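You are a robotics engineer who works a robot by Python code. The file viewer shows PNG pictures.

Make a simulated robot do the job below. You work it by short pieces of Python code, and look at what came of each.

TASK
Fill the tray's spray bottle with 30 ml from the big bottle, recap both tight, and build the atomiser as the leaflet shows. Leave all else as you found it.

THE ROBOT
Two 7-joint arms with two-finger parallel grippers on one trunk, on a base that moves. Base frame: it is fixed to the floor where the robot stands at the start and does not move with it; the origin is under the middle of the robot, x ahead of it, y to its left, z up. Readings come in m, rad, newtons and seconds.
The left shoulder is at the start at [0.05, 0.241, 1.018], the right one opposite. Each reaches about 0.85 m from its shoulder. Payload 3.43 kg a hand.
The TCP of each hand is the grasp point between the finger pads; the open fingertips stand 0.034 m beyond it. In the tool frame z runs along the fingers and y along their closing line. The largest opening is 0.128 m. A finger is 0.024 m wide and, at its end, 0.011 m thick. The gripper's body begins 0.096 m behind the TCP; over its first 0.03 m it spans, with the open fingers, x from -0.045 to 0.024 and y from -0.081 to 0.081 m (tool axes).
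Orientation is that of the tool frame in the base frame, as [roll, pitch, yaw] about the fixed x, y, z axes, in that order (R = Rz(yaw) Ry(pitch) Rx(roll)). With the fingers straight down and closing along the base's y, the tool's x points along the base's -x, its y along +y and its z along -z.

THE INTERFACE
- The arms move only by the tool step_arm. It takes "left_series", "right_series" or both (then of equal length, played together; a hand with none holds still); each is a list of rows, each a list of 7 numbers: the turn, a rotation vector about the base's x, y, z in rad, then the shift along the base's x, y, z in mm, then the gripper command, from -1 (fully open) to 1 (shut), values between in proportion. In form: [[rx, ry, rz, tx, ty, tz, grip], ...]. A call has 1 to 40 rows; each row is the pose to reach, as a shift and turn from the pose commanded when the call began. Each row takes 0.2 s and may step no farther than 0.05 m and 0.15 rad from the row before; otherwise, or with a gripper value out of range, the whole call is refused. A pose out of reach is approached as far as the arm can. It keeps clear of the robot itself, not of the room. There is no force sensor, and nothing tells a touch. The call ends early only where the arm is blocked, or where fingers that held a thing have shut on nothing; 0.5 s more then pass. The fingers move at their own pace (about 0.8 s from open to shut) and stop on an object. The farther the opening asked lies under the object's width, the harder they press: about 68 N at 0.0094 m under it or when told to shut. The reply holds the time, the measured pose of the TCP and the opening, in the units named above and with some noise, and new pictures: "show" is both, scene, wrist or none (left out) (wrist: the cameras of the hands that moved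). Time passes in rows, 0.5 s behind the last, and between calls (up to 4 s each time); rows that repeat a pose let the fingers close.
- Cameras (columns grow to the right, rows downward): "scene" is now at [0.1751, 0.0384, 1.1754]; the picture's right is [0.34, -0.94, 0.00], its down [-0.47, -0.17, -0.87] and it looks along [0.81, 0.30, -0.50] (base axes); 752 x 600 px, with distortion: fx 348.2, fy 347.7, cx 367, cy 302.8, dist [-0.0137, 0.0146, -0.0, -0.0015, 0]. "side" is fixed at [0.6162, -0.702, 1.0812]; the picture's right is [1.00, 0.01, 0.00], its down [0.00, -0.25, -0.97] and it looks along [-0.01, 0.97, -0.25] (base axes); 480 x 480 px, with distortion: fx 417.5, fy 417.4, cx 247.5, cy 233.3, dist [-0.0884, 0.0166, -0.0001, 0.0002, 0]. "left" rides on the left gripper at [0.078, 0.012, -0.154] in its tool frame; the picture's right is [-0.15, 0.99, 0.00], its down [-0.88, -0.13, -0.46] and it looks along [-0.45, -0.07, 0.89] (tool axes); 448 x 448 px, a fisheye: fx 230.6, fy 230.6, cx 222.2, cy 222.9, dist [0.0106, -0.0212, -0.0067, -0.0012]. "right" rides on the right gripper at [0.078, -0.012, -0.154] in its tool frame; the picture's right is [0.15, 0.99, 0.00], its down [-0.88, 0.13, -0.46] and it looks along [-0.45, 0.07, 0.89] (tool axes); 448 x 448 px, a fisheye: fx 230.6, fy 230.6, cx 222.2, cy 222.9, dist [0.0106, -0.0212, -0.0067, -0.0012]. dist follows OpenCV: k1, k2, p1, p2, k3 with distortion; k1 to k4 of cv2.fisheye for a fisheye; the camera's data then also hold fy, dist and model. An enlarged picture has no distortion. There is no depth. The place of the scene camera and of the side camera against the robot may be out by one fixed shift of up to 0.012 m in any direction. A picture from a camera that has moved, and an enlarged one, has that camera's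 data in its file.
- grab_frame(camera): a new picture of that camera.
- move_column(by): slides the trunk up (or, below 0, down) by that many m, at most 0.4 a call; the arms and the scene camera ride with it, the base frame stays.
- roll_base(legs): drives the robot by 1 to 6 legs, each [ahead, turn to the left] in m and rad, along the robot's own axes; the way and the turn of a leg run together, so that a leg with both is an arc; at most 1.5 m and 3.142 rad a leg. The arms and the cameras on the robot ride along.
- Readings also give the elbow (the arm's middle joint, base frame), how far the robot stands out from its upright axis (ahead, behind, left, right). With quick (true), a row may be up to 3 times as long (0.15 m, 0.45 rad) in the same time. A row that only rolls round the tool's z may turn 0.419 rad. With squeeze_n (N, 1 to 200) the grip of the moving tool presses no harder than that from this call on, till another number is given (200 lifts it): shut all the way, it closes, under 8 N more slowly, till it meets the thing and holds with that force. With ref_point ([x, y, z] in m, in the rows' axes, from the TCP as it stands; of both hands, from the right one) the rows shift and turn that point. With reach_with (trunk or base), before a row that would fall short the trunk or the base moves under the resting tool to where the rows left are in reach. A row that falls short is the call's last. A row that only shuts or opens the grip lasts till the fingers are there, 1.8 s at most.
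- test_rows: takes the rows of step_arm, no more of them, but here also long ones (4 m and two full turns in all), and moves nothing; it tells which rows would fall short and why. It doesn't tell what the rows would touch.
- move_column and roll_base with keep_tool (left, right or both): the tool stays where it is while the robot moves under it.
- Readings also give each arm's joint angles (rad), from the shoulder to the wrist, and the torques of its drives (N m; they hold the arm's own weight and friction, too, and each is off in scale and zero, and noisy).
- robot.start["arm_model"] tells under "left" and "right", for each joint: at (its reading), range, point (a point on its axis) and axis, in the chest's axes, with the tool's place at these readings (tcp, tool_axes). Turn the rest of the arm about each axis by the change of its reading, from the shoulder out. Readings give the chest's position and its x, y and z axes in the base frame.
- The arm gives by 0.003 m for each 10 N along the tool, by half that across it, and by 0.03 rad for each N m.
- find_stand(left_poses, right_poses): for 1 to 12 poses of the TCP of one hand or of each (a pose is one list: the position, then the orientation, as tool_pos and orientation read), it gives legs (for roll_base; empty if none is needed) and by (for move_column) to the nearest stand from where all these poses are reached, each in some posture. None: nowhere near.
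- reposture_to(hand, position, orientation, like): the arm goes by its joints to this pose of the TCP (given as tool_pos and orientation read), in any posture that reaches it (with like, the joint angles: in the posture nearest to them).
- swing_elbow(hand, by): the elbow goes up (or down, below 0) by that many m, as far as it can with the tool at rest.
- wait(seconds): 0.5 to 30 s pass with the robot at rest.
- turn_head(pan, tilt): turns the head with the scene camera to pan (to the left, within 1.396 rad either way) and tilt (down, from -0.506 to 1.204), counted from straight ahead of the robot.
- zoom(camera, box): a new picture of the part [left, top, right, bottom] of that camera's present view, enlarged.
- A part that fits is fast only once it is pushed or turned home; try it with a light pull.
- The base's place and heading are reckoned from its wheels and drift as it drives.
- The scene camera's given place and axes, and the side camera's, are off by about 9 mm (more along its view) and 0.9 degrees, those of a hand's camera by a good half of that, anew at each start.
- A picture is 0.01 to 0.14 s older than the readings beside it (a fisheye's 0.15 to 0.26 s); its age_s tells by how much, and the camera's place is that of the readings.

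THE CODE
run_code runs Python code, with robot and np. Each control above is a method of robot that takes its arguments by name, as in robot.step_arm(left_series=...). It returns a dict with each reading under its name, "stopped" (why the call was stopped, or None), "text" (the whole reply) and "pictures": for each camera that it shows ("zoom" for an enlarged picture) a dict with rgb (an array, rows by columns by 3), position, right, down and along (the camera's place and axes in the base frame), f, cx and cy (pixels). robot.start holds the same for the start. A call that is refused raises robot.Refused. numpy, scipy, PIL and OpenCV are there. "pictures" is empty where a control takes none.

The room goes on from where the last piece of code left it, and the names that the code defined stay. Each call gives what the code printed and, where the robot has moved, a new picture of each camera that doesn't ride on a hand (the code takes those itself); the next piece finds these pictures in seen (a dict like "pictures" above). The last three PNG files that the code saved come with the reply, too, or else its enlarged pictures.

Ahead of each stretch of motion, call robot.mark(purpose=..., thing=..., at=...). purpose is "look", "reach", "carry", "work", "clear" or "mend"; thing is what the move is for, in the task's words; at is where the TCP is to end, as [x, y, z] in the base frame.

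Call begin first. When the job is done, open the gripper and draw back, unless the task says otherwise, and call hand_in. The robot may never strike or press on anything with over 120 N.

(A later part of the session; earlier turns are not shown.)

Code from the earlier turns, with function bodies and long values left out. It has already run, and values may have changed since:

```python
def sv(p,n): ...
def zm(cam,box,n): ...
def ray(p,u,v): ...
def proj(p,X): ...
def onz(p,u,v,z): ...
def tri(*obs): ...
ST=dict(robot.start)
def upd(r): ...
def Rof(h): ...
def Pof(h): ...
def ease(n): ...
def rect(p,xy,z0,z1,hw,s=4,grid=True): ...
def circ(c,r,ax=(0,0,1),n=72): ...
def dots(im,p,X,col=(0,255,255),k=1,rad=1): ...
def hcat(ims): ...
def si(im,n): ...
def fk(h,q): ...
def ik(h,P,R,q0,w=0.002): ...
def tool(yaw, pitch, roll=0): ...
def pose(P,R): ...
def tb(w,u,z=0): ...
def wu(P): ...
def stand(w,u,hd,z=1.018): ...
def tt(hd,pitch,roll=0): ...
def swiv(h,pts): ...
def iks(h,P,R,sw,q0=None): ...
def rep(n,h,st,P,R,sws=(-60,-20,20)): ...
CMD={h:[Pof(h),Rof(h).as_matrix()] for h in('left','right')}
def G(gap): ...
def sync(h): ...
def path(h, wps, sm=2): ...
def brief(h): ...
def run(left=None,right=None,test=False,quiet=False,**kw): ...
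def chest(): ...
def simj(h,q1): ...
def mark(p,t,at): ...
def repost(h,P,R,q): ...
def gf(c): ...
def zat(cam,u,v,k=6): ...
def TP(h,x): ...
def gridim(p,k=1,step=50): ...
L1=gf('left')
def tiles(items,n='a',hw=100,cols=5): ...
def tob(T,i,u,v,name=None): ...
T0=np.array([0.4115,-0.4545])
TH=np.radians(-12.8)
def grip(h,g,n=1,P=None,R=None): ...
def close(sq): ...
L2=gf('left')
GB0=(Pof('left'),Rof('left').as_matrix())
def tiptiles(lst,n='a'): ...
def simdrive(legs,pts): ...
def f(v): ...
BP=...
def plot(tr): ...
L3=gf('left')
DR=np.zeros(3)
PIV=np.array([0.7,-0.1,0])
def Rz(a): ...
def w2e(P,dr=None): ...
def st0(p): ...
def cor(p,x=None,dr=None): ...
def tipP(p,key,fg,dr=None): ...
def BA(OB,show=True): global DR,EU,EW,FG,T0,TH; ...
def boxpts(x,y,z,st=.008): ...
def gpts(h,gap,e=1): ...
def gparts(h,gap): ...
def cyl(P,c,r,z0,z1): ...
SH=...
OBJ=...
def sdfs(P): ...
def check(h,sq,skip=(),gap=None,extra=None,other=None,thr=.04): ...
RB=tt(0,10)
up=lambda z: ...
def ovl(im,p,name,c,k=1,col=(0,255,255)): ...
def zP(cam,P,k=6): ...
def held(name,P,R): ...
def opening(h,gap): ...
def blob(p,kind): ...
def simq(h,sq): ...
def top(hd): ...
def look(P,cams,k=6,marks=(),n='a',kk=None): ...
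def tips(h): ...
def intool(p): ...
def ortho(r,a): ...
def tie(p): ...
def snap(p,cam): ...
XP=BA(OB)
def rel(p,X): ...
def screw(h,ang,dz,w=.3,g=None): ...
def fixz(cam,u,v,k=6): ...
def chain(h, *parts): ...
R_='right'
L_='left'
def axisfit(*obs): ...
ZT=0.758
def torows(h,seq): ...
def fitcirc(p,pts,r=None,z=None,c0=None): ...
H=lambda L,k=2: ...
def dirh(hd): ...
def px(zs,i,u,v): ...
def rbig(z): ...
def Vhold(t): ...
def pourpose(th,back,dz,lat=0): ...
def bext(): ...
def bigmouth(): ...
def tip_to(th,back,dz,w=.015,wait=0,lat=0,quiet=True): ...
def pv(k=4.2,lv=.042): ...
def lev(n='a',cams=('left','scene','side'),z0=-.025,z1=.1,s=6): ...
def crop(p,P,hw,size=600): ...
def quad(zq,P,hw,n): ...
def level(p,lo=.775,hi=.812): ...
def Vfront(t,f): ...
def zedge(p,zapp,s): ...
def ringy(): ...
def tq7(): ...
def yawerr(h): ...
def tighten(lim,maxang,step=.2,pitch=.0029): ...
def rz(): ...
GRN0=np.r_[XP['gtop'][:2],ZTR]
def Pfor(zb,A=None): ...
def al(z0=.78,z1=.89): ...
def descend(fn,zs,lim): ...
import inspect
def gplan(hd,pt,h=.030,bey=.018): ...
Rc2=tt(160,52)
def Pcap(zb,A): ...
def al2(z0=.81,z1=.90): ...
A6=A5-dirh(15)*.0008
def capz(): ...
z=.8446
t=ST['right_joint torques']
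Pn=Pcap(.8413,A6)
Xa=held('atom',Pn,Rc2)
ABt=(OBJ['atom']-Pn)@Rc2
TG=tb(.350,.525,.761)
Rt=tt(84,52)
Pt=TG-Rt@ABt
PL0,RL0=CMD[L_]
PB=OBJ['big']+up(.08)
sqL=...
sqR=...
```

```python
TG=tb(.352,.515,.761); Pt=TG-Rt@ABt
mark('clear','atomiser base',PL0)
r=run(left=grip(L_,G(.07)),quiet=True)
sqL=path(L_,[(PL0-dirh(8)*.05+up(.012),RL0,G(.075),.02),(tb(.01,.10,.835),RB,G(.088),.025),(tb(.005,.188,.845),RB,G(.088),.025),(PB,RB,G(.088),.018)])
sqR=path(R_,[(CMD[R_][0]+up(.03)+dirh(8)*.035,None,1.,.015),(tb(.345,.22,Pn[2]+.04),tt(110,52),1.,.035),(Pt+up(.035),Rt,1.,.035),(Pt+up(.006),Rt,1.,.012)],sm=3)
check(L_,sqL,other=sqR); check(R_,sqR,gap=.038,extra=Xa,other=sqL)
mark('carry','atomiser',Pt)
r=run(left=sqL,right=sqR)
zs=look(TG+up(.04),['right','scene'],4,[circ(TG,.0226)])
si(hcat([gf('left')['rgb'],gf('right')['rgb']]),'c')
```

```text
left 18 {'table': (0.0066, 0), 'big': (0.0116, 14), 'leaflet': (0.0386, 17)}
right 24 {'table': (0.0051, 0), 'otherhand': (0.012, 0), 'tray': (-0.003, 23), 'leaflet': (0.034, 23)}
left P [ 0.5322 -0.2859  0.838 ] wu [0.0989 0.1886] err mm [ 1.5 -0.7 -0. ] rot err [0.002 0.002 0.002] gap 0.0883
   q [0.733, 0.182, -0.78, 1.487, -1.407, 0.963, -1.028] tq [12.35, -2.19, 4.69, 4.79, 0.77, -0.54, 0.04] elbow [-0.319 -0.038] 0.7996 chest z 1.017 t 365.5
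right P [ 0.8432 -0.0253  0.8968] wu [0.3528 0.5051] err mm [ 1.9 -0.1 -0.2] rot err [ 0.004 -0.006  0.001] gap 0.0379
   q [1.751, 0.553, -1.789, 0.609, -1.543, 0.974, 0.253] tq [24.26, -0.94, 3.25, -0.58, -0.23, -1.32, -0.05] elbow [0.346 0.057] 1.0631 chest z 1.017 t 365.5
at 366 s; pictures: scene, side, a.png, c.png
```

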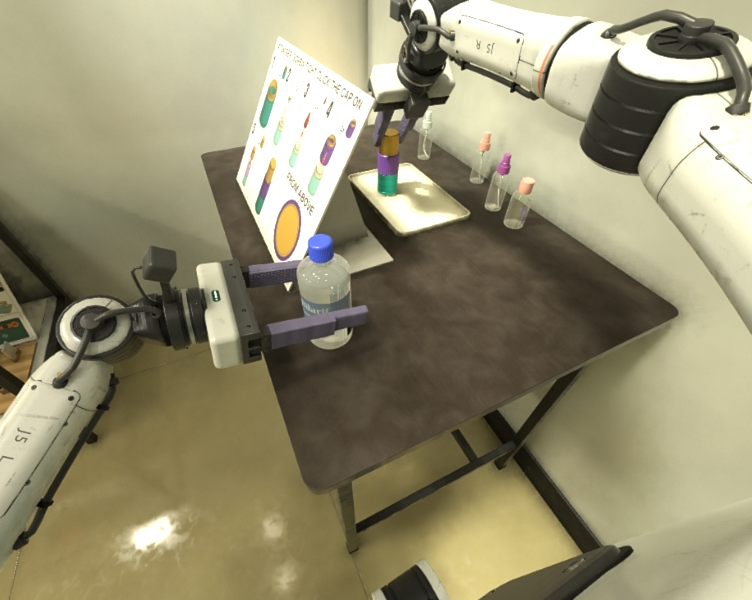

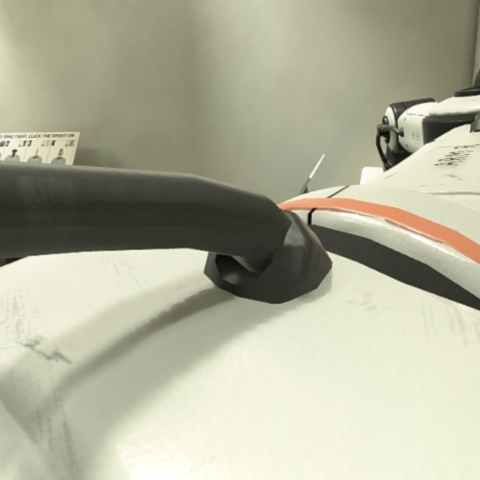

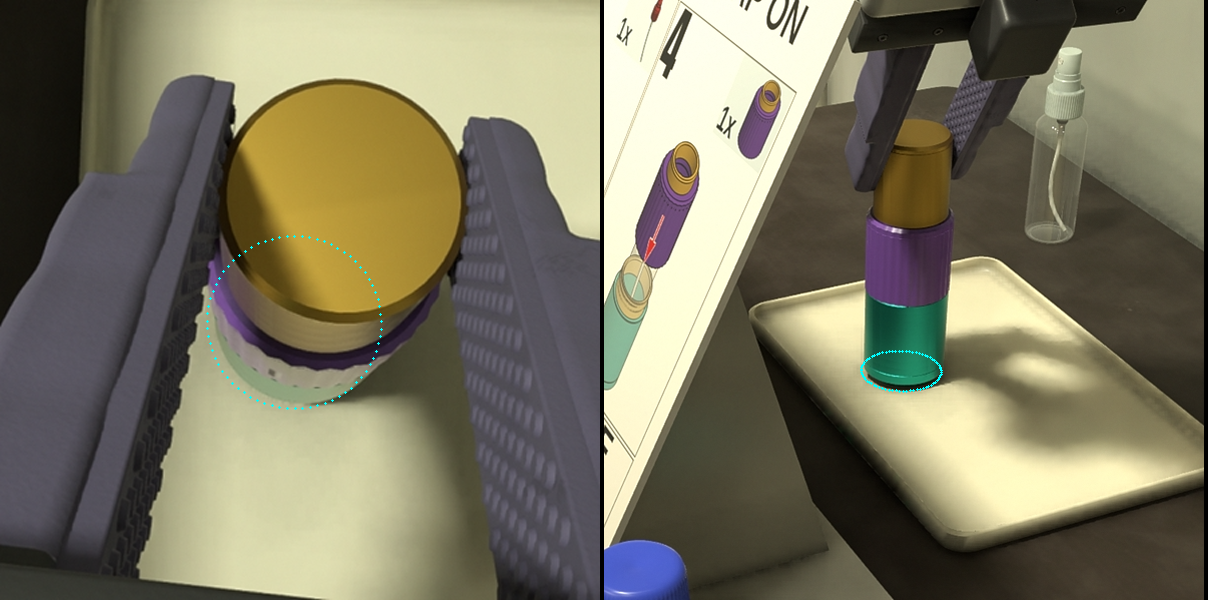

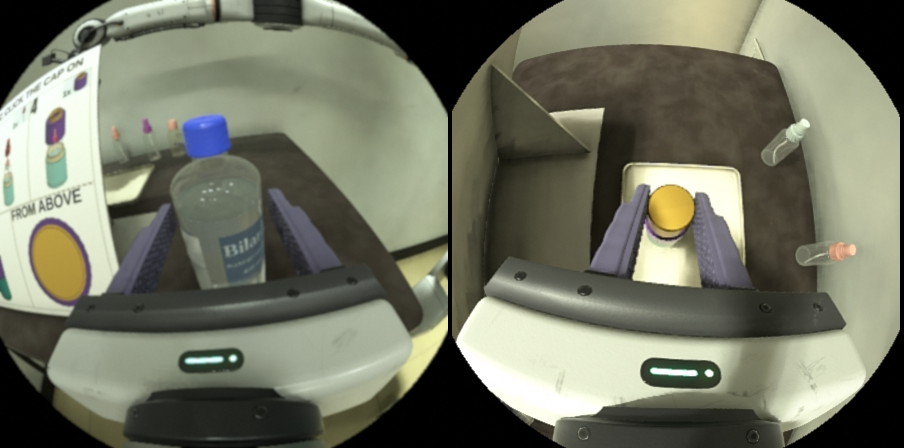

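```python
z=descend(lambda z:Pt+up(z),[.001,-.001,-.003],lambda t:t[5]>-.85)
p=zP('scene',TG+up(.05),6); si(rect(cor(p),TG,.745,.90,.04,5),'a')
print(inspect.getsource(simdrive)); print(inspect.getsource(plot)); print(type(BP), np.shape(BP) if not isinstance(BP,dict) else BP.keys())
print({k:v for k,v in ST.items() if k not in('pictures','text')})
```

```text
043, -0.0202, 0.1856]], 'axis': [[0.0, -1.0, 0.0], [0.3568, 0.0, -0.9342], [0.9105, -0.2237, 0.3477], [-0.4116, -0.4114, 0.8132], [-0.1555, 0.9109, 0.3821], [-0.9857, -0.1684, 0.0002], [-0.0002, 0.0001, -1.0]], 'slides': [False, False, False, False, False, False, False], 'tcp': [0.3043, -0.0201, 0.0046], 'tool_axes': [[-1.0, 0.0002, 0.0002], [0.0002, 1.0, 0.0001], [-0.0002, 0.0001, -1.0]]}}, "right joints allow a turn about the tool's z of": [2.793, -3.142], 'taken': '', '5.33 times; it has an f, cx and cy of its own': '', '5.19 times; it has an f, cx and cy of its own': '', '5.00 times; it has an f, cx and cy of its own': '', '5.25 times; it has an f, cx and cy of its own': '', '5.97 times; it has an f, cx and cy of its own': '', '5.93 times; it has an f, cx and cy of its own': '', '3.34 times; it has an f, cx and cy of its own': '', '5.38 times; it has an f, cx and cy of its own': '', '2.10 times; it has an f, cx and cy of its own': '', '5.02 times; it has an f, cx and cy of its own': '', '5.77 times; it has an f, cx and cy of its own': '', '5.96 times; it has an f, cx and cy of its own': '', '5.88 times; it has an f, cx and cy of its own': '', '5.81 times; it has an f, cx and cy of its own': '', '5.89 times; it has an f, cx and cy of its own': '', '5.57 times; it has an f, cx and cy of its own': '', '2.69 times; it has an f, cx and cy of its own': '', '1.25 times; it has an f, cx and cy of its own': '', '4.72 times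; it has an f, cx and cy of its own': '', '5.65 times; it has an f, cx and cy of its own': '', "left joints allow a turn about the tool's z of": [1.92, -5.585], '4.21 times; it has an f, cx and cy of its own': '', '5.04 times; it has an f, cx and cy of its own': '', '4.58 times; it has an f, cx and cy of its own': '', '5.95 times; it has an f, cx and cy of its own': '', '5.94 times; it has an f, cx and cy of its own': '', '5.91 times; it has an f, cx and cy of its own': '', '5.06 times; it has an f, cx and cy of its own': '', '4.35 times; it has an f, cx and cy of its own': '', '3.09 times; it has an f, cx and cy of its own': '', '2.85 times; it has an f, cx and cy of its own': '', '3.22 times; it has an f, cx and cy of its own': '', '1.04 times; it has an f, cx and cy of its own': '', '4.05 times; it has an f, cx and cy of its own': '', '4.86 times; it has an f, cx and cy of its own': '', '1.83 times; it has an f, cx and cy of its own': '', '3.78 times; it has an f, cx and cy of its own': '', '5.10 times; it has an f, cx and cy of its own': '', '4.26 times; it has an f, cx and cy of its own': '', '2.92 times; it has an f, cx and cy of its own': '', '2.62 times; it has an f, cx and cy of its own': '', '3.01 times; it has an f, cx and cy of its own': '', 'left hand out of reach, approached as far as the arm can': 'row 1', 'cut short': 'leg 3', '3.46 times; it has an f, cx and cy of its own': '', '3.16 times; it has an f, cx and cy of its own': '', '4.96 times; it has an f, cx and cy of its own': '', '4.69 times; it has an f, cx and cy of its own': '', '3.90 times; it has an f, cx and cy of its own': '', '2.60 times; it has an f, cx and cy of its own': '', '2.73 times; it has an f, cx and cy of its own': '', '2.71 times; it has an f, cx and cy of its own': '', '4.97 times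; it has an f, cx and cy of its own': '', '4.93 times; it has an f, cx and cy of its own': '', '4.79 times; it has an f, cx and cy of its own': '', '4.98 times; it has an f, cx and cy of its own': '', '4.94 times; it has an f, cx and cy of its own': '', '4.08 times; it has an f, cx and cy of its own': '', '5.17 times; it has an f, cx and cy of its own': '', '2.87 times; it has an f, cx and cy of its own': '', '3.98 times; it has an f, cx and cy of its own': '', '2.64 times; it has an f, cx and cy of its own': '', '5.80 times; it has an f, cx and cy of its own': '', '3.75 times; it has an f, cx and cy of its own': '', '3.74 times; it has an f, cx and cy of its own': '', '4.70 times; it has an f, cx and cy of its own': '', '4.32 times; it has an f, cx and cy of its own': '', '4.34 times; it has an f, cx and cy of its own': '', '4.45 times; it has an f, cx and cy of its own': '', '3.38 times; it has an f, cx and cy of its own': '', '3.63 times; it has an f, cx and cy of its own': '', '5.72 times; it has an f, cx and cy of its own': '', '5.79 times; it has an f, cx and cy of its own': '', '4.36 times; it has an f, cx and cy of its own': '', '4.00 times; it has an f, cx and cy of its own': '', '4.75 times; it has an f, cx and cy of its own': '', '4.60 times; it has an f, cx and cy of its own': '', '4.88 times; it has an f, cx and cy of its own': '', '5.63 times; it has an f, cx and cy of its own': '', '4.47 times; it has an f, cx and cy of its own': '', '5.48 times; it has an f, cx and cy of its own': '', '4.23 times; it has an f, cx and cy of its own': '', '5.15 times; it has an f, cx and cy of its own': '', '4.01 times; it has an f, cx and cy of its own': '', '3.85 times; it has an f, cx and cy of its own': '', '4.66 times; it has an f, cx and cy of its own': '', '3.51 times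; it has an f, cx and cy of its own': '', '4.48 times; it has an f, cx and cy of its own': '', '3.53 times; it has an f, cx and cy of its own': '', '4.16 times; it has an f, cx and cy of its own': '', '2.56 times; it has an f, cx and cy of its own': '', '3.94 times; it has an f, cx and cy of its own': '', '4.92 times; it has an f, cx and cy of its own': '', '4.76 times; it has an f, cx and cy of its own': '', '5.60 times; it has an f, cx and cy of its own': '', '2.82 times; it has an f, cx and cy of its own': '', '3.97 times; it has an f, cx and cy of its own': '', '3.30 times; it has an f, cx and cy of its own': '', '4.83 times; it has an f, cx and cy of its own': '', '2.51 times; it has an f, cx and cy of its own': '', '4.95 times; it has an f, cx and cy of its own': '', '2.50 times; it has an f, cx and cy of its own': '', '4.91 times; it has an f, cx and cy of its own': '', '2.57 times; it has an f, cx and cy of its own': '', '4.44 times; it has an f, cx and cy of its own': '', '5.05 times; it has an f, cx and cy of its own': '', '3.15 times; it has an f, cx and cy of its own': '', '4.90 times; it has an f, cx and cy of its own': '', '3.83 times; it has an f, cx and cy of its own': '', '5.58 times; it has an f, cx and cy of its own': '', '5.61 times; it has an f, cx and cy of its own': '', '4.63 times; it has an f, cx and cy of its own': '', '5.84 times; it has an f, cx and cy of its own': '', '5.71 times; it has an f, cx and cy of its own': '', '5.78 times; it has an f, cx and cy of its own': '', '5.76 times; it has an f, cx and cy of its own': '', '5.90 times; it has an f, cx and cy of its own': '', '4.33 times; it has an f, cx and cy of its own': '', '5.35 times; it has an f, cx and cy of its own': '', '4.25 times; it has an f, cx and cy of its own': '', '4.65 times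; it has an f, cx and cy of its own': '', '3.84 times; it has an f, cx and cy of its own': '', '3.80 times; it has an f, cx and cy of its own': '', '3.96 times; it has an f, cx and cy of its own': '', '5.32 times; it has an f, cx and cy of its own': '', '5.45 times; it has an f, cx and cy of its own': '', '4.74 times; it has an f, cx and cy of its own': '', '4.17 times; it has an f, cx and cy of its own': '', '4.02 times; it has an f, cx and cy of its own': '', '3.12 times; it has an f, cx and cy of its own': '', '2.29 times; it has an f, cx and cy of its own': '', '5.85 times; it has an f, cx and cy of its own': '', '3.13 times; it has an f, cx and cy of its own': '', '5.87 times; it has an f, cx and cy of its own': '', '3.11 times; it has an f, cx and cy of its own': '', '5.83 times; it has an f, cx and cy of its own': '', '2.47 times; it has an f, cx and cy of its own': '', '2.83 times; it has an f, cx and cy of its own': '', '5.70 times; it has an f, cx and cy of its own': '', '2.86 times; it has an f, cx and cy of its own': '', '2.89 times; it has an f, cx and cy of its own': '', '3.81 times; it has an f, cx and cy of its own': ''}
at 367 s; pictures: scene, side, a.png
```

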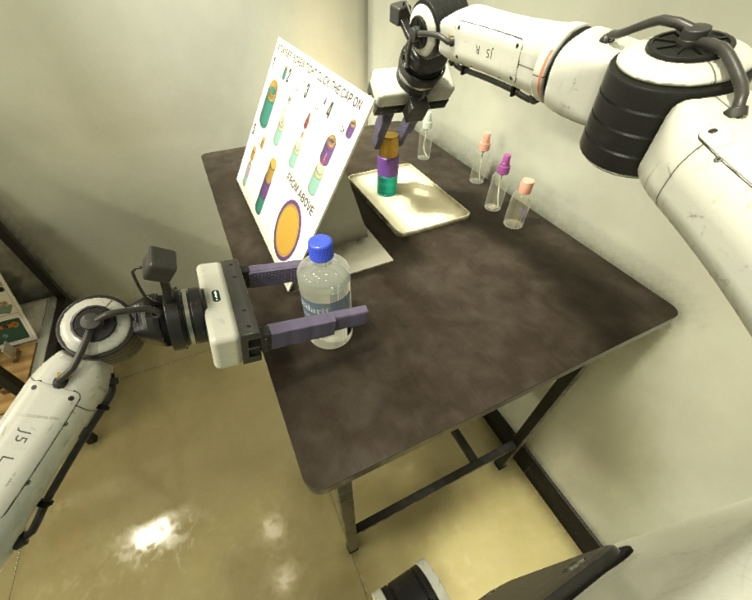

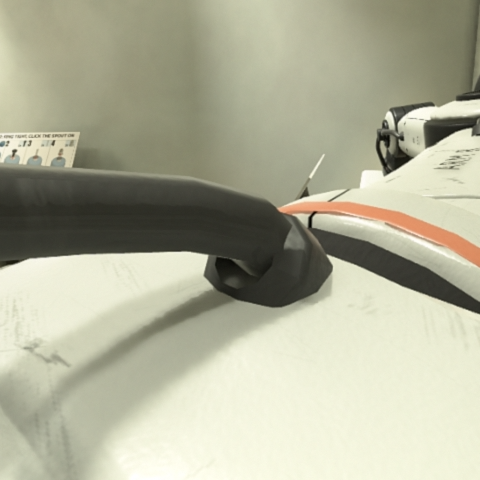

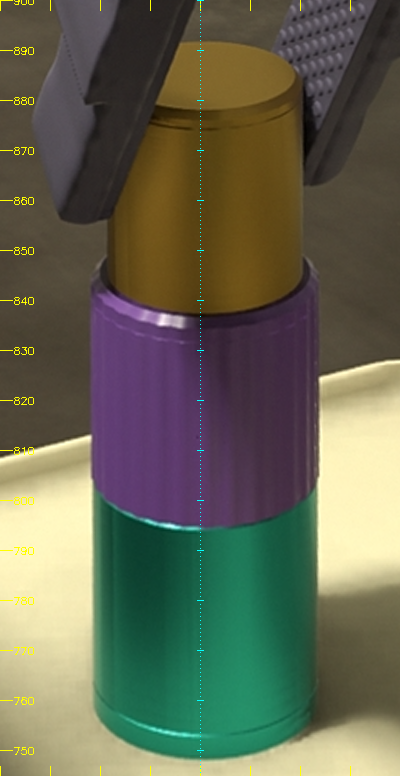

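```python
print(z); brief(R_)
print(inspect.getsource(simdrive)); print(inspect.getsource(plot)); print(BP)
print([k for k in ST if 'times' not in k])
for k in ST:
    if 'base' in k or 'stands' in k or 'head' in k: print(k,ST[k])
print(T0,TH,{k:np.round(v,4) for k,v in XP.items()})
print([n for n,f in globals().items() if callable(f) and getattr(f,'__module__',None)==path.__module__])
```

```text
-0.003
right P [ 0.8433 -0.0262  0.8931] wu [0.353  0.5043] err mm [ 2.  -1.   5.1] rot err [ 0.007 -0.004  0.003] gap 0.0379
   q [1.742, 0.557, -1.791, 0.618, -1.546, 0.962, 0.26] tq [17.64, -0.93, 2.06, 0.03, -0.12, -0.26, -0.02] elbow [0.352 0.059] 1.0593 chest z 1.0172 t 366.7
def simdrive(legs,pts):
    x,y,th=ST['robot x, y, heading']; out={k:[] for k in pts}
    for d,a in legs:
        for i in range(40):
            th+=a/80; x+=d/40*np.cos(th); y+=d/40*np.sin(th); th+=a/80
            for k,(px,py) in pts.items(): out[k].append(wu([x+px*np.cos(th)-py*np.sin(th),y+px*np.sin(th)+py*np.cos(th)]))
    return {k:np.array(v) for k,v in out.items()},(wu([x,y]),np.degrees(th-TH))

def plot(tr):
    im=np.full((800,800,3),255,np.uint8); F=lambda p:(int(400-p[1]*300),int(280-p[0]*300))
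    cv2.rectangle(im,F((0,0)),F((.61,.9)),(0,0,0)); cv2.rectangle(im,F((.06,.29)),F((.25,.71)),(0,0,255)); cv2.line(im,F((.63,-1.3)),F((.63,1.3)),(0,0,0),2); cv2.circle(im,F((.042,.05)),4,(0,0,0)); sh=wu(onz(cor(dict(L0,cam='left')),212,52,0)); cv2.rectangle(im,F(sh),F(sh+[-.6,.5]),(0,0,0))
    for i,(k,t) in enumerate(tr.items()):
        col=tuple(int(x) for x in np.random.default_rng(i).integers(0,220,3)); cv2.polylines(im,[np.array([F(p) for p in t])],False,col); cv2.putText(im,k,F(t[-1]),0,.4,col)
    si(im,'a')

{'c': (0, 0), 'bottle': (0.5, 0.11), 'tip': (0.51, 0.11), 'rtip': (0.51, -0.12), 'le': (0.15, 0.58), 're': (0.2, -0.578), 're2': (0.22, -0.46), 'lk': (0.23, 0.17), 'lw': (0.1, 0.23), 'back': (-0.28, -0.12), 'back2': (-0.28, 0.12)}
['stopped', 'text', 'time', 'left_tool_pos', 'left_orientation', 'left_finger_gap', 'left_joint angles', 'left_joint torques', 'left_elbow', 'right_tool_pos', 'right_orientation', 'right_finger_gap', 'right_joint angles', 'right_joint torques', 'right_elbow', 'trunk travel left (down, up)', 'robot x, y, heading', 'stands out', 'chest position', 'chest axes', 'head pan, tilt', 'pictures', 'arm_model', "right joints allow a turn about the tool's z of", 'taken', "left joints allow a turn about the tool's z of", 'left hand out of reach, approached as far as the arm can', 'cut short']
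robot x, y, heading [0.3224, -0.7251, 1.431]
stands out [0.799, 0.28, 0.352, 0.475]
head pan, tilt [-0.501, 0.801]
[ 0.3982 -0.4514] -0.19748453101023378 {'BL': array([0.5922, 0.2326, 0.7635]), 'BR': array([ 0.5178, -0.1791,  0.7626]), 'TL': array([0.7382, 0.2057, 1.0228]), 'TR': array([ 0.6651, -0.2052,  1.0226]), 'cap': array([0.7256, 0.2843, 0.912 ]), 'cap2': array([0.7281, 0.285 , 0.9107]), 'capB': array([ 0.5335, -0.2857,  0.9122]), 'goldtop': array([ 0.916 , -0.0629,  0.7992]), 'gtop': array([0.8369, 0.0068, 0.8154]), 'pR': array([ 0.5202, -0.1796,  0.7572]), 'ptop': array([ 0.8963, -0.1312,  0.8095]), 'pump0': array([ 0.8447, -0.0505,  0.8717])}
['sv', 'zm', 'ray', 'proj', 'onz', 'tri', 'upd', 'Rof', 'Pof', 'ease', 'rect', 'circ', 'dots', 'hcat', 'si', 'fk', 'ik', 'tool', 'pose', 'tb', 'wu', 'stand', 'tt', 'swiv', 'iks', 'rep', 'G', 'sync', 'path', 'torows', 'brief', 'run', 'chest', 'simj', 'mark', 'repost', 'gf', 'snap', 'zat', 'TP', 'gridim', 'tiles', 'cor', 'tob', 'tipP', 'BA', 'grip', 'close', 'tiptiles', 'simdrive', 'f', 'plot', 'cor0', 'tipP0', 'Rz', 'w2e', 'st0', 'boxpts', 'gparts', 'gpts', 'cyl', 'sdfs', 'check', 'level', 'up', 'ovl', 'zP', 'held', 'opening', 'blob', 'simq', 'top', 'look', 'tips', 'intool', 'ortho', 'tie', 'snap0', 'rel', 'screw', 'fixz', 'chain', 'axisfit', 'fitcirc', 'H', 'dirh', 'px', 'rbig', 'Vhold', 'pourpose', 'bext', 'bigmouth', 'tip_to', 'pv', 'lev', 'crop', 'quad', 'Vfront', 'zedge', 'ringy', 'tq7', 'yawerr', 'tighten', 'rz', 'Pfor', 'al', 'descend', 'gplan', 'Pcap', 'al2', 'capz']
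at 367 s; pictures: none, as the robot has not moved
```

```python
p=gf('scene'); pc=cor(p)
for uv in [(93,441),(101,339)]: print(wu(onz(pc,*uv,0)))
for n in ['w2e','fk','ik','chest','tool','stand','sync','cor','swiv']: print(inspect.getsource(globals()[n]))
print(GB0,wu(w2e(GB0)),wu(w2e(np.zeros(3))))
si(hcat([robot.start['pictures'][c]['rgb'] for c in robot.start['pictures']]),'a'); print(robot.start['pictures'].keys())
```

```text
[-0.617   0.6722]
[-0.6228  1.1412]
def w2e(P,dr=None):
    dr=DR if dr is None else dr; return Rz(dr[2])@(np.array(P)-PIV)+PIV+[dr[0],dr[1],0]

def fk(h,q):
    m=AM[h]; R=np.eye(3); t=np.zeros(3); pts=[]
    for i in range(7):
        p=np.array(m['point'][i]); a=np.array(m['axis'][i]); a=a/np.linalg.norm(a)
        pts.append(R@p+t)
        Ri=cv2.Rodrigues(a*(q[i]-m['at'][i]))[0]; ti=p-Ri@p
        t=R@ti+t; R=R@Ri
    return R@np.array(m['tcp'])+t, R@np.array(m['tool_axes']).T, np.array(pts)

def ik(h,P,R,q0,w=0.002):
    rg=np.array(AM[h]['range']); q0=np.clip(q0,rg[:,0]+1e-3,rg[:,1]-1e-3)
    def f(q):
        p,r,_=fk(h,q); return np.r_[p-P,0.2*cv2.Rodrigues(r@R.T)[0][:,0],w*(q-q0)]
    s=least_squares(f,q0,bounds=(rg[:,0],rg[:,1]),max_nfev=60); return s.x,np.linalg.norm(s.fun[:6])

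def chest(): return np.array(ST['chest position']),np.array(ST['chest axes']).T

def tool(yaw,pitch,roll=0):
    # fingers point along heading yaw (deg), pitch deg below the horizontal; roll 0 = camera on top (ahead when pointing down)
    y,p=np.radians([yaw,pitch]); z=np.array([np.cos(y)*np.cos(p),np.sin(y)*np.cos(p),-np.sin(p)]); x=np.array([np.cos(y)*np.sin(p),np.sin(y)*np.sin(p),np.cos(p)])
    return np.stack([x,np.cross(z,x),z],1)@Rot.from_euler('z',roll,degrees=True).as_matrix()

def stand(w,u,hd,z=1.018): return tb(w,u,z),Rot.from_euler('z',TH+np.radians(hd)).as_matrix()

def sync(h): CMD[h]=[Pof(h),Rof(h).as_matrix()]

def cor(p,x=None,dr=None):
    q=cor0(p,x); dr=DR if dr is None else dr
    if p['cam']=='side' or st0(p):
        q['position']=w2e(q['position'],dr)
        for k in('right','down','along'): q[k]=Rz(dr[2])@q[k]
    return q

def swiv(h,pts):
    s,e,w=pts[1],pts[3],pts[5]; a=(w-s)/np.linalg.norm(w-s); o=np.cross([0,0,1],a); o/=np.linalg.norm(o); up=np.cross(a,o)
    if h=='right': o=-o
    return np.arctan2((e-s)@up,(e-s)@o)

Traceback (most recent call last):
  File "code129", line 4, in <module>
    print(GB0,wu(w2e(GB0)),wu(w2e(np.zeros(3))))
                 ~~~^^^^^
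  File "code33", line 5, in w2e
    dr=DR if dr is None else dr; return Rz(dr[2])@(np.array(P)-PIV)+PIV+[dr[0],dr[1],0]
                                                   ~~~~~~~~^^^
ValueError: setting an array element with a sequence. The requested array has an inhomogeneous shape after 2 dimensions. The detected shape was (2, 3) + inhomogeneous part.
at 367 s; pictures: none, as the robot has not moved
```

```python
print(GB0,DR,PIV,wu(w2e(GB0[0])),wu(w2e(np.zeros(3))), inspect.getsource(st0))
si(hcat([robot.start['pictures'][c]['rgb'] for c in robot.start['pictures']]),'a'); print(robot.start['pictures'].keys())
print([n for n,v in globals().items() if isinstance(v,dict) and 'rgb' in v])
```

```text
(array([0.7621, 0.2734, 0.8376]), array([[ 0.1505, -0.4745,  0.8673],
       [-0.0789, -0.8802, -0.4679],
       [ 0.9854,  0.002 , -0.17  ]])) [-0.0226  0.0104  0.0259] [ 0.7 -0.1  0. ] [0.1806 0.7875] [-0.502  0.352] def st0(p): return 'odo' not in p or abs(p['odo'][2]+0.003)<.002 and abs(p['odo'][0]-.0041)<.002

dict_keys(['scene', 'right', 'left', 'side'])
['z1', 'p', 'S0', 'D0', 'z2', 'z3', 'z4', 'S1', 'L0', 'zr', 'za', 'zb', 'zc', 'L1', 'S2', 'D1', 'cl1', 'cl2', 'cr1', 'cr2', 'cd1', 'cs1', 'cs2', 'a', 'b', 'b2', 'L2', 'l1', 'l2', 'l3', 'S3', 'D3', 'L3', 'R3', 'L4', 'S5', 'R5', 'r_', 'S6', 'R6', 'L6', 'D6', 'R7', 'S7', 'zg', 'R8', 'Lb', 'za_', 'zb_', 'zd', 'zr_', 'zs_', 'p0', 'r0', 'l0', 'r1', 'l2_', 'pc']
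at 367 s; pictures: none, as the robot has not moved
```

```python
sp=robot.start['pictures']
si(hcat([sp['scene']['rgb'],sp['side']['rgb']]),'a'); si(hcat([sp['left']['rgb'],sp['right']['rgb']]),'b')
si(hcat([L1['rgb'],L2['rgb'],L3['rgb']])[:, :1800],'c')
```

```text
at 367 s; pictures: a.png, b.png, c.png
```

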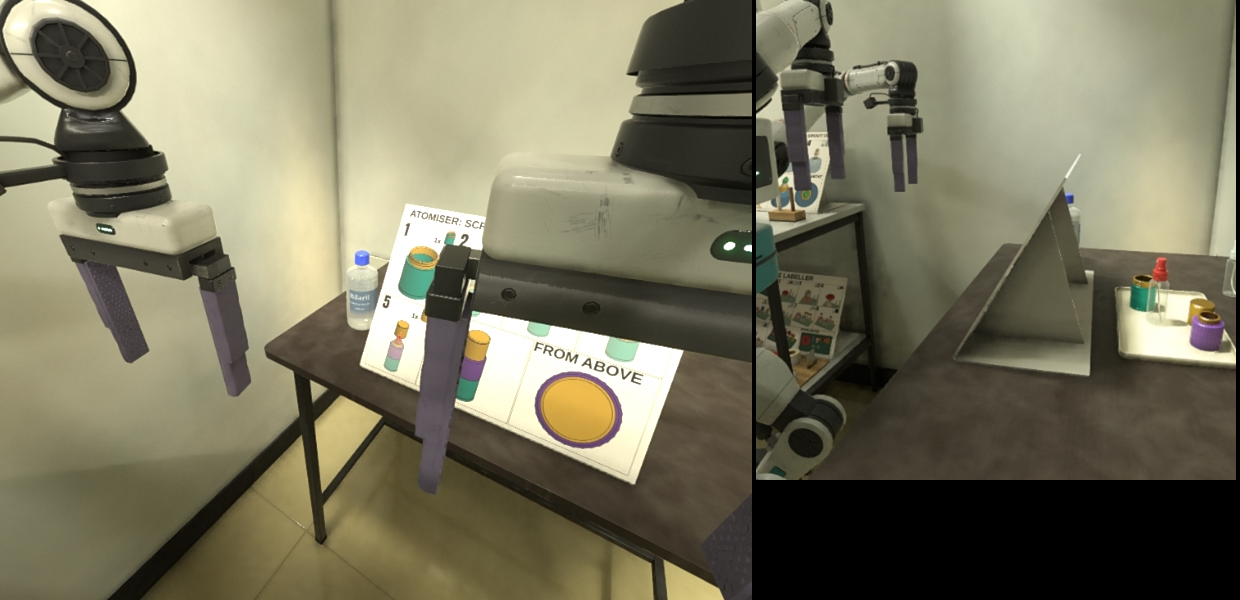

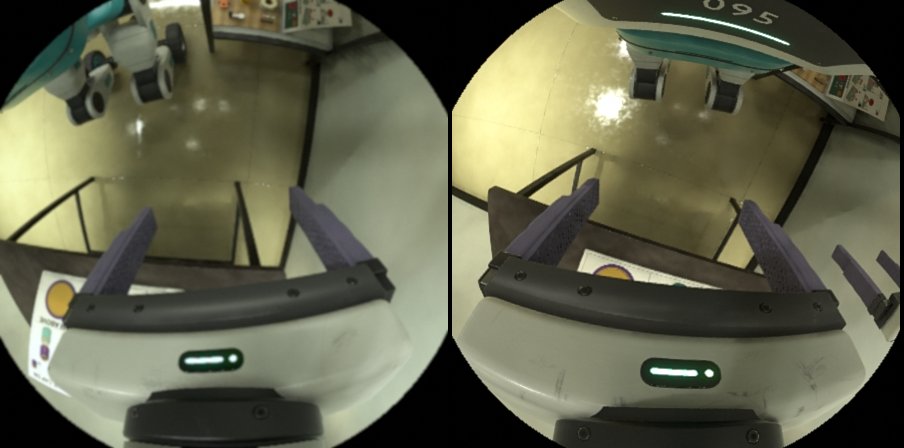

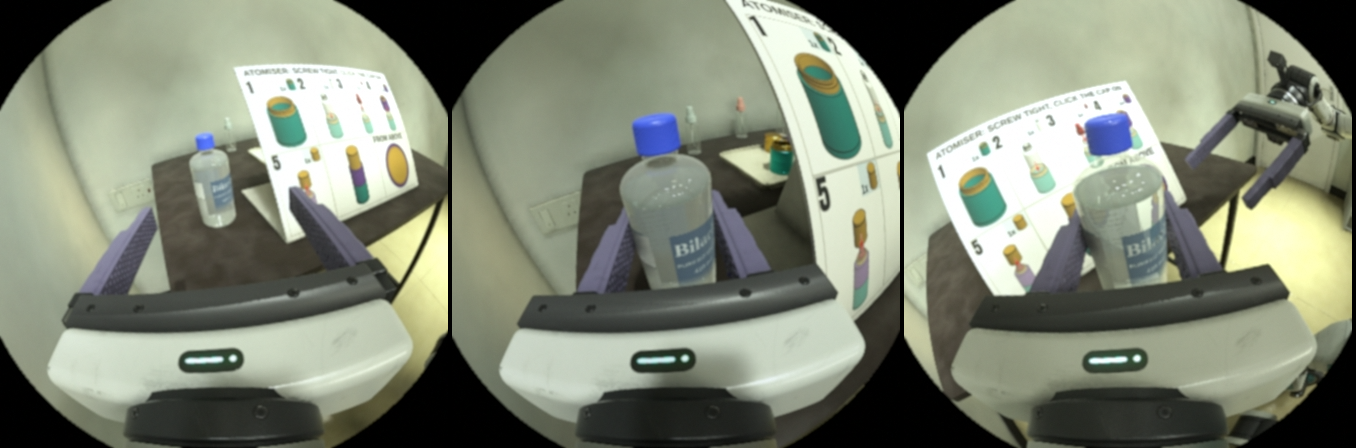

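```python
from scipy.optimize import minimize
c_,Rc_=chest(); ox,oy,oth=ST['robot x, y, heading']; O3=np.array([ox,oy,0]); RO=Rz(oth)
def rb(x,y,z): return O3+RO@np.array([x,y,z])
def rt(hd,pt): return RO@tool(hd,pt)
def armsph(h,q):
    P,R,pts=fk(h,q); pts=pts+[0,0,1.018]; P=P+[0,0,1.018]; S=[]
    for t in np.linspace(0,1,5): S.append([*(pts[1]*(1-t)+pts[3]*t),.07]); S.append([*(pts[3]*(1-t)+pts[5]*t),.055])
    for X,r in [((0,0,-.2),.05),((0,.05,-.12),.04),((0,-.05,-.12),.04),((.08,0,-.165),.03),((0,0,-.05),.05),((0,0,0),.05)]: S.append([*(P+R@np.array(X)),r])
    if h==L_: S+=[[*(P-up(.055)),.04],[*(P+up(.06)),.03]]
    return np.array(S),pts
BODY=np.array([[.17,.12,.4,.07],[.17,-.12,.4,.07],[0,.17,.1,.1],[0,-.17,.1,.1],[-.2,.08,.7,.09],[-.2,-.08,.7,.09],[-.2,0,.1,.1],[0,0,.74,.19],[0,0,1.0,.2]])
def obst(S):
    W,U,Z,r=S.T
    def cb(*a): A=np.stack(a); return np.linalg.norm(np.maximum(A,0),axis=0)+np.minimum(A.max(0),0)
    fr=-(W-.055)*.866+(Z-.762)*.5
    return dict(table=cb(-W,-.008-U,U-.92,Z-ZT,.70-Z)-r,leg=cb(.025-W,np.abs(U-.05)-.015,Z-.72)-r,leaflet=cb(np.maximum(fr,W-.26),Z-1.025,.288-U,U-.712)-r,shelf=cb(W+.57,.655-U)-r,wall=.625-W-r,wall2=1.17-U-r,things=cb(.29-W,.28-U,Z-.89)-r)
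def sweep(legs,S,n=10):
    w,u=wu([ox,oy]); th=oth-TH; out=[]
    for d,a in legs:
        for i in range(n):
            th+=a/n/2; w+=d/n*np.cos(th); u+=d/n*np.sin(th); th+=a/n/2
            c,s=np.cos(th),np.sin(th); out.append(np.c_[w+S[:,0]*c-S[:,1]*s,u+S[:,0]*s+S[:,1]*c,S[:,2:]])
    return {k:v.reshape(len(out),-1).min(1) for k,v in obst(np.vstack(out)).items()},(w,u,th)
PRr=Pt+up(.0)
for tp,hd,pt in [((.40,-.22,.95),10,52),((.36,-.20,.92),25,45),((.33,-.25,.90),10,60),((.42,-.2,.97),15,20)]:
    sq=path(R_,[(PRr-Rt[:,2]*.05,Rt,G(.062),.02),(rb(*tp),rt(hd,pt),G(.062),.045)])
    q=simq(R_,sq); print(tp,hd,pt,armsph(R_,q)[1][[3,5]].round(3))
for tp,hd in [((.46,.05,.90),-57),((.46,-.05,.90),-65),((.47,-.12,.90),-75),((.5,0,.9),-57)]:
    sq=path(L_,[(PB+up(.04),RB,1.,.02),(rb(*tp),rt(hd,10),1.,.04)])
    q=simq(L_,sq); print(tp,hd,armsph(L_,q)[1][[3,5]].round(3)); check(L_,sq,gap=.064,skip=('big',),extra=held('big',PB,RB))
```

```text
q [ 2.24  1.2  -1.73  2.47 -1.65  1.37  1.13] 0.0
(0.4, -0.22, 0.95) 10 52 [[ 0.154 -0.523  1.096]
 [ 0.258 -0.244  1.137]]
q [ 1.93  1.39 -1.49  2.51 -1.58  1.21  0.74] 0.033
(0.36, -0.2, 0.92) 25 45 [[ 0.121 -0.542  1.046]
 [ 0.252 -0.28   1.113]]
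q [ 2.08  1.37 -1.59  2.51 -1.47  1.5   0.99] 0.025
(0.33, -0.25, 0.9) 10 60 [[ 0.123 -0.541  1.058]
 [ 0.249 -0.275  1.122]]
q [ 1.68  1.39 -1.32  2.51 -2.09  1.03  1.  ] 0.05
(0.42, -0.2, 0.97) 15 20 [[ 0.125 -0.542  1.031]
 [ 0.26  -0.281  1.094]]
q [ 0.37  0.72 -0.44  2.26 -2.    0.71 -0.16] 0.0
(0.46, 0.05, 0.9) -57 [[0.153 0.439 0.802]
 [0.335 0.245 0.942]]
left 10 {'table': (0.0047, 0)}
q [ 0.54  0.45 -0.64  2.12 -2.1   0.79 -0.17] 0.0
(0.46, -0.05, 0.9) -65 [[0.211 0.366 0.783]
 [0.364 0.161 0.942]]
left 9 {'table': (0.0045, 0)}
q [ 0.72  0.31 -0.78  1.87 -1.89  0.77 -0.38] 0.0
(0.47, -0.12, 0.9) -75 [[0.257 0.322 0.801]
 [0.411 0.105 0.942]]
left 7 {'table': (0.0049, 0)}
q [ 0.52  0.52 -0.56  2.1  -2.13  0.76 -0.13] 0.0
(0.5, 0, 0.9) -57 [[0.2   0.386 0.788]
 [0.375 0.195 0.942]]
left 10 {'table': (0.0047, 0)}
at 367 s; pictures: none, as the robot has not moved
```

```python
TR_=((.42,-.20,1.0),5,52); TL_=((.47,-.06,.90),-66)
sqR=path(R_,[(Pt-Rt[:,2]*.05,Rt,G(.062),.02),(rb(*TR_[0]),rt(*TR_[1:]),G(.062),.045)]); qR=simq(R_,sqR)
sqL=path(L_,[(PB+up(.04),RB,1.,.02),(rb(*TL_[0]),rt(TL_[1],10),1.,.04)]); qL=simq(L_,sqL)
SPH=np.vstack([BODY,armsph(L_,qL)[0],armsph(R_,qR)[0]]); print(armsph(R_,qR)[1][3])
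WT=np.array([.18,.787])-.232*np.array([np.cos(np.radians(-15)),np.sin(np.radians(-15))])
def reachd(e):
    w,u,th=e; sh=np.array([w+.05*np.cos(th)-.241*np.sin(th),u+.05*np.sin(th)+.241*np.cos(th)]); return np.hypot(np.linalg.norm(sh-WT),.14)
MG=dict(table=.04,leg=.07,leaflet=.085,shelf=.09,wall=.02,wall2=.1,things=.05)
def cost(x,S):
    legs=x.reshape(-1,2); d,e=sweep(legs,S,8)
    return np.abs(legs[:,0]).sum()+.25*np.abs(legs[:,1]).sum()+sum(30*max(0,MG[k]-v.min()) for k,v in d.items())+30*max(0,reachd(e)-.545)
def optlegs(S,inits):
    res=[]
    for x0 in inits:
        s=minimize(cost,np.array(x0,float).ravel(),args=(S,),method='Nelder-Mead',options=dict(maxfev=2500,adaptive=True)); legs=s.x.reshape(-1,2); d,e=sweep(legs,S)
        print(round(s.fun,3),legs.round(3).tolist(),np.round(e[:2],3),round(np.degrees(e[2])),round(reachd(e),3),{k:(round(v.min(),3),int(v.argmin())) for k,v in d.items()}); res.append((s.fun,legs))
    return min(res,key=lambda t:t[0])[1]
LG=optlegs(SPH,[[[-.08,1.0],[.3,0],[.45,-1.05],[.2,-.8]],[[-.08,1.1],[.55,-.6],[.45,-1.3]],[[0.1,1.2],[.5,-.9],[.3,-1.2]]])
```

```text
q [ 2.32  1.02 -1.69  2.31 -1.55  1.46  1.22] 0.0
q [ 0.58  0.42 -0.66  2.06 -2.07  0.79 -0.21] 0.0
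[ 0.1839 -0.494   1.1389]
6.462 [[-0.089, 1.052], [0.291, -0.0], [0.326, -1.148], [0.159, -1.138]] [-0.306  0.165] 23 0.555 {'table': (np.float64(0.047), 36), 'leg': (np.float64(0.07), 39), 'leaflet': (np.float64(-0.061), 39), 'shelf': (np.float64(0.085), 35), 'wall': (np.float64(0.117), 0), 'wall2': (np.float64(0.521), 39), 'things': (np.float64(0.089), 39)}
6.536 [[-0.104, 1.182], [0.395, -0.541], [0.399, -1.565]] [-0.253  0.218] 40 0.545 {'table': (np.float64(0.047), 28), 'leg': (np.float64(0.07), 29), 'leaflet': (np.float64(-0.076), 29), 'shelf': (np.float64(0.075), 27), 'wall': (np.float64(0.12), 0), 'wall2': (np.float64(0.467), 29), 'things': (np.float64(0.095), 29)}
7.122 [[-0.051, 2.002], [0.597, -1.775], [0.341, -1.544]] [-0.32   0.171] 18 0.545 {'table': (np.float64(0.042), 9), 'leg': (np.float64(0.053), 1), 'leaflet': (np.float64(-0.061), 29), 'shelf': (np.float64(0.076), 26), 'wall': (np.float64(0.144), 0), 'wall2': (np.float64(0.522), 29), 'things': (np.float64(0.095), 29)}
at 367 s; pictures: none, as the robot has not moved
```

```python
def optlegs(S,inits):
    res=[]
    for x0 in inits:
        x=np.array(x0,float).ravel()
        for k in range(2): s=minimize(cost,x,args=(S,),method='Nelder-Mead',options=dict(maxfev=700,adaptive=True,initial_simplex=np.vstack([x,x+np.diag(np.tile([.06,.2],len(x)//2))]))); x=s.x
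        legs=s.x.reshape(-1,2); d,e=sweep(legs,S)
        print('  ',round(s.fun,3),legs.round(3).tolist(),np.round(e[:2],3),round(np.degrees(e[2])),round(reachd(e),3),{k:(float(round(v.min(),3)),int(v.argmin())) for k,v in d.items() if v.min()<.12}); res.append((s.fun,legs))
    return min(res,key=lambda t:t[0])[1]
CAND={}
for TL_ in [((.46,.11,.98),-50),((.5,.2,.98),-35),((.56,.28,.95),-25),((.45,.0,1.05),-60)]:
    sqL=path(L_,[(PB+up(.04),RB,1.,.02),(rb(*TL_[0]),rt(TL_[1],10),1.,.04)]); qL=simq(L_,sqL)
    SPH=np.vstack([BODY,armsph(L_,qL)[0],armsph(R_,qR)[0]]); print(TL_,armsph(L_,qL)[1][3])
    CAND[TL_]=optlegs(SPH,[[[-.08,1.2],[.4,-.3],[.55,-2.0]]])
```

```text
q [ 0.47  0.89 -0.25  2.37 -1.94  0.81  0.1 ] 0.0
((0.46, 0.11, 0.98), -50) [0.1565 0.4794 0.8495]
   7.785 [[-0.074, 0.724], [0.305, 1.069], [0.566, -3.041]] [-0.394  0.077] 22 0.673 {'table': (0.069, 18), 'leg': (0.069, 13), 'leaflet': (0.025, 29), 'shelf': (0.066, 28), 'wall': (0.109, 0)}
q [ 0.3   0.96 -0.03  2.33 -2.06  0.8   0.19] 0.0
((0.5, 0.2, 0.98), -35) [0.1215 0.4947 0.8534]
   8.194 [[-0.163, 1.986], [0.356, 0.0], [1.078, -3.395]] [-0.433  0.081] 13 0.666 {'table': (0.091, 9), 'leg': (0.069, 0), 'leaflet': (0.03, 29), 'shelf': (0.061, 28)}
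q [ 0.25  0.96 -0.01  2.12 -2.11  0.69  0.12] 0.0
((0.56, 0.28, 0.95), -25) [0.1128 0.4958 0.8516]
   9.108 [[-0.13, 1.53], [0.348, -0.695], [0.51, -1.841]] [-0.244  0.189] 36 0.545 {'table': (0.054, 29), 'leg': (0.07, 29), 'leaflet': (-0.086, 29), 'shelf': (0.005, 28), 'things': (0.084, 29)}
q [ 0.92  0.55 -0.51  2.26 -2.01  1.05  0.24] 0.0
((0.45, 0.0, 1.05), -60) [0.2752 0.3953 0.8695]
   7.006 [[-0.141, 1.677], [0.324, -0.23], [0.765, -2.767]] [-0.312  0.164] 18 0.546 {'table': (0.1, 0), 'leg': (0.07, 0), 'leaflet': (-0.069, 29), 'shelf': (0.039, 27)}
at 367 s; pictures: none, as the robot has not moved
```

```python
def obst(S):
    W,U,Z,r=S.T
    def cb(*a): A=np.stack(a); return np.linalg.norm(np.maximum(A,0),axis=0)+np.minimum(A.max(0),0)
    fr=-(W-.055)*.866+(Z-.762)*.5
    return dict(table=cb(-W,-.008-U,U-.92,Z-ZT,.70-Z)-r,leg=cb(.025-W,np.abs(U-.05)-.015,Z-.72)-r,leaflet=cb(np.maximum(fr,W-.26),np.maximum(Z-1.025,ZT-Z),.288-U,U-.712)-r,shelf=cb(W+.57,.655-U)-r,wall=.625-W-r,wall2=1.17-U-r,things=cb(.29-W,.28-U,Z-.89,ZT-Z)-r)
CAND={}
for TL_ in [((.47,-.06,.93),-66),((.45,.03,.93),-60),((.46,.11,.93),-50),((.42,-.08,.93),-80)]:
    sqL=path(L_,[(PB+up(.04),RB,1.,.02),(rb(*TL_[0]),rt(TL_[1],10),1.,.04)]); qL=simq(L_,sqL)
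    SPH=np.vstack([BODY,armsph(L_,qL)[0],armsph(R_,qR)[0]]); print(TL_,armsph(L_,qL)[1][3])
    CAND[TL_]=optlegs(SPH,[[[-.08,1.2],[.4,-.3],[.55,-1.7]],[[-.08,1.0],[.3,0],[.45,-1.05],[.2,-.6]]])
```

```text
q [ 0.65  0.41 -0.65  2.09 -2.07  0.84 -0.13] 0.0
((0.47, -0.06, 0.93), -66) [0.2376 0.3547 0.7979]
   6.116 [[-0.099, 1.14], [0.368, -0.435], [0.427, -1.599]] [-0.255  0.228] 42 0.545 {'table': (0.065, 29), 'leg': (0.07, 16), 'leaflet': (-0.053, 29), 'shelf': (0.062, 27), 'wall': (0.119, 0), 'things': (0.098, 29)}
   5.591 [[-0.09, 1.054], [0.362, -0.131], [0.382, -1.634], [0.226, 0.263]] [-0.23   0.358] 68 0.543 {'table': (0.04, 39), 'leg': (0.07, 0), 'leaflet': (0.017, 39), 'shelf': (0.032, 35), 'wall': (0.117, 0)}
q [ 0.48  0.69 -0.47  2.29 -1.99  0.79 -0.09] 0.0
((0.45, 0.03, 0.93), -60) [0.1796 0.4305 0.8085]
   5.398 [[-0.076, 0.846], [0.085, 1.087], [0.858, -3.004]] [-0.336  0.166] 32 0.603 {'table': (0.077, 29), 'leg': (0.07, 0), 'leaflet': (0.038, 29), 'shelf': (0.057, 28), 'wall': (0.112, 0)}
   8.252 [[-0.085, 0.964], [0.27, 0.106], [0.329, -1.356], [0.251, -0.422]] [-0.242  0.276] 53 0.545 {'table': (0.052, 39), 'leg': (0.07, 38), 'leaflet': (-0.032, 39), 'shelf': (-0.02, 37), 'wall': (0.115, 0), 'things': (0.111, 39)}
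q [ 0.29  0.88 -0.25  2.35 -1.98  0.69 -0.03] 0.0
((0.46, 0.11, 0.93), -50) [0.1256 0.4768 0.8302]
   5.353 [[-0.236, 1.397], [0.243, 0.13], [0.846, -2.614]] [-0.286  0.173] 31 0.565 {'table': (0.077, 29), 'leg': (0.069, 29), 'leaflet': (0.019, 29), 'shelf': (0.043, 28), 'things': (0.119, 29)}
   7.345 [[-0.105, 1.005], [0.254, -0.094], [0.354, -1.09], [0.08, -0.249]] [-0.302  0.15 ] 69 0.743 {'table': (0.096, 0), 'leg': (0.07, 18), 'leaflet': (0.085, 39), 'shelf': (0.09, 39), 'wall': (0.116, 0)}
q [ 0.7   0.45 -0.71  2.07 -1.74  0.84 -0.36] 0.0
((0.42, -0.08, 0.93), -80) [0.2459 0.3643 0.8107]
   3.695 [[-0.091, 1.047], [0.335, 0.435], [0.653, -2.857]] [-0.345  0.177] 15 0.546 {'table': (0.077, 29), 'leg': (0.07, 0), 'leaflet': (0.034, 29), 'shelf': (0.047, 27), 'wall': (0.117, 0)}
   6.231 [[-0.186, 0.737], [0.613, 0.133], [0.104, -1.632], [0.369, 0.319]] [-0.231  0.358] 68 0.545 {'table': (0.041, 39), 'leg': (0.071, 14), 'leaflet': (0.018, 39), 'shelf': (0.014, 36), 'wall': (0.108, 0)}
at 367 s; pictures: none, as the robot has not moved
```

```python
_ob=obst
def obst(S):
    d=_ob(S); W,U,Z,r=S.T; A=np.stack([W+.597,.655-U]); d['shelf']=np.linalg.norm(np.maximum(A,0),axis=0)+np.minimum(A.max(0),0)-r; return d
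MG.update(leaflet=.075,shelf=.08)
def cost(x,S):
    legs=x.reshape(-1,2); d,e=sweep(legs,S,8)
    return np.abs(legs[:,0]).sum()+.25*np.abs(legs[:,1]).sum()+sum(30*max(0,MG[k]-v.min()) for k,v in d.items())+30*max(0,reachd(e)-.572)
CAND={}
for TL_ in [((.42,-.08,.97),-80),((.40,-.08,.97),-88),((.42,-.03,.98),-75),((.38,-.10,.95),-93)]:
    sqL=path(L_,[(PB+up(.04),RB,1.,.02),(rb(*TL_[0]),rt(TL_[1],10),1.,.04)]); qL=simq(L_,sqL)
    SPH=np.vstack([BODY,armsph(L_,qL)[0],armsph(R_,qR)[0]]); print(TL_,armsph(L_,qL)[1][3])
    CAND[TL_]=optlegs(SPH,[[[-.09,1.05],[.33,.4],[.65,-2.8]],[[-.08,1.0],[.55,0],[.25,-2.0],[.15,-.2]]])
```

```text
q [ 0.81  0.44 -0.69  2.08 -1.74  0.88 -0.25] 0.0
((0.42, -0.08, 0.97), -80) [0.2672 0.361  0.831 ]
   2.097 [[-0.092, 1.059], [0.376, 0.351], [0.585, -2.768]] [-0.367  0.162] 16 0.573 {'table': (0.095, 0), 'leg': (0.07, 0), 'leaflet': (0.075, 29), 'shelf': (0.052, 27), 'wall': (0.117, 0)}
   2.034 [[-0.094, 1.081], [0.61, 0.004], [0.227, -2.138], [0.191, -0.302]] [-0.366  0.162] 16 0.572 {'table': (0.095, 0), 'leg': (0.07, 0), 'leaflet': (0.074, 39), 'shelf': (0.072, 28), 'wall': (0.118, 0)}
q [ 0.82  0.44 -0.69  2.03 -1.54  0.93 -0.42] 0.0
((0.4, -0.08, 0.97), -88) [0.2699 0.3623 0.8349]
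   2.057 [[-0.09, 1.038], [0.366, 0.355], [0.574, -2.715]] [-0.36   0.164] 18 0.572 {'table': (0.095, 0), 'leg': (0.07, 0), 'leaflet': (0.075, 29), 'shelf': (0.051, 27), 'wall': (0.117, 0)}
   1.979 [[-0.094, 1.071], [0.602, 0.007], [0.223, -2.113], [0.19, -0.287]] [-0.36   0.164] 18 0.572 {'table': (0.095, 0), 'leg': (0.07, 0), 'leaflet': (0.075, 39), 'shelf': (0.072, 28), 'wall': (0.117, 0)}
q [ 0.76  0.58 -0.59  2.19 -1.73  0.88 -0.18] 0.0
((0.42, -0.03, 0.98), -75) [0.2449 0.4012 0.8366]
   2.073 [[-0.09, 1.032], [0.374, 0.376], [0.551, -2.828]] [-0.349  0.138] 12 0.573 {'table': (0.095, 0), 'leg': (0.07, 0), 'leaflet': (0.075, 29), 'shelf': (0.05, 27), 'wall': (0.116, 0)}
   2.083 [[-0.093, 1.033], [0.513, 0.076], [0.27, -2.128], [0.123, -0.393]] [-0.347  0.132] 12 0.577 {'table': (0.095, 0), 'leg': (0.07, 0), 'leaflet': (0.074, 39), 'shelf': (0.068, 28), 'wall': (0.116, 0)}
q [ 0.8   0.4  -0.74  2.01 -1.49  0.93 -0.52] 0.0
((0.38, -0.1, 0.95), -93) [0.2684 0.3496 0.8255]
   1.995 [[-0.081, 0.941], [0.366, 0.424], [0.545, -2.642]] [-0.362  0.176] 20 0.572 {'table': (0.094, 0), 'leg': (0.07, 0), 'leaflet': (0.075, 29), 'shelf': (0.052, 27), 'wall': (0.114, 0)}
   1.923 [[-0.092, 1.058], [0.591, -0.029], [0.219, -2.02], [0.173, -0.285]] [-0.362  0.177] 20 0.572 {'table': (0.095, 0), 'leg': (0.07, 0), 'leaflet': (0.075, 39), 'shelf': (0.071, 28), 'wall': (0.117, 0)}
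at 367 s; pictures: none, as the robot has not moved
```

```python
OBJ['atom']=TG.copy()
TL_=((.39,-.09,.96),-90)
sqL=path(L_,[(PB+up(.04),RB,1.,.02),(rb(*TL_[0]),rt(TL_[1],10),1.,.025)]); qL=simq(L_,sqL)
for TR_ in [((.40,-.34,1.0),-5,52),((.42,-.31,1.0),-5,52)]:
    sqR=path(R_,[(Pt-Rt[:,2]*.06,Rt,G(.062),.02),(rb(*TR_[0]),rt(*TR_[1:]),G(.062),.045)]); qR=simq(R_,sqR)
    SL,SR=armsph(L_,qL)[0],armsph(R_,qR)[0]; print('hands',(np.linalg.norm(SL[:,None,:3]-SR[None,:,:3],axis=2)-SL[:,None,3]-SR[None,:,3]).min(),armsph(R_,qR)[1][3])
    SPH=np.vstack([BODY,SL,SR]); d,e=sweep([[-.092,1.06],[.6,0],[.22,-2.07],[.18,-.29]],SPH); print(e,{k:(float(round(v.min(),3)),int(v.argmin())) for k,v in d.items()})
check(R_,sqR,gap=.062); run(left=sqL,right=sqR,test=True)
```

```text
q [ 0.81  0.42 -0.72  2.03 -1.53  0.92 -0.46] 0.0
q [ 2.37  1.44 -1.69  2.32 -1.58  1.61  0.95] 0.0
hands 0.14588507073576842 [ 0.094  -0.5458  1.0596]
(np.float64(-0.3668691038947385), np.float64(0.17062703611913727), np.float64(0.3284845310102338)) {'table': (0.095, 0), 'leg': (0.07, 0), 'leaflet': (0.054, 9), 'shelf': (0.071, 28), 'wall': (0.051, 0), 'wall2': (0.505, 39), 'things': (0.119, 0)}
q [ 2.35  1.31 -1.72  2.29 -1.6   1.57  1.06] 0.0
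hands 0.11415592993335458 [ 0.1233 -0.5353  1.0859]
(np.float64(-0.3668691038947385), np.float64(0.17062703611913727), np.float64(0.3284845310102338)) {'table': (0.095, 0), 'leg': (0.07, 0), 'leaflet': (0.054, 1), 'shelf': (0.071, 28), 'wall': (0.067, 0), 'wall2': (0.505, 39), 'things': (0.12, 0)}
right 13 {'leaflet': (0.0134, 6), 'atom': (0.0115, 0)}
13 every row is in reach
at 367 s; pictures: scene, side
```

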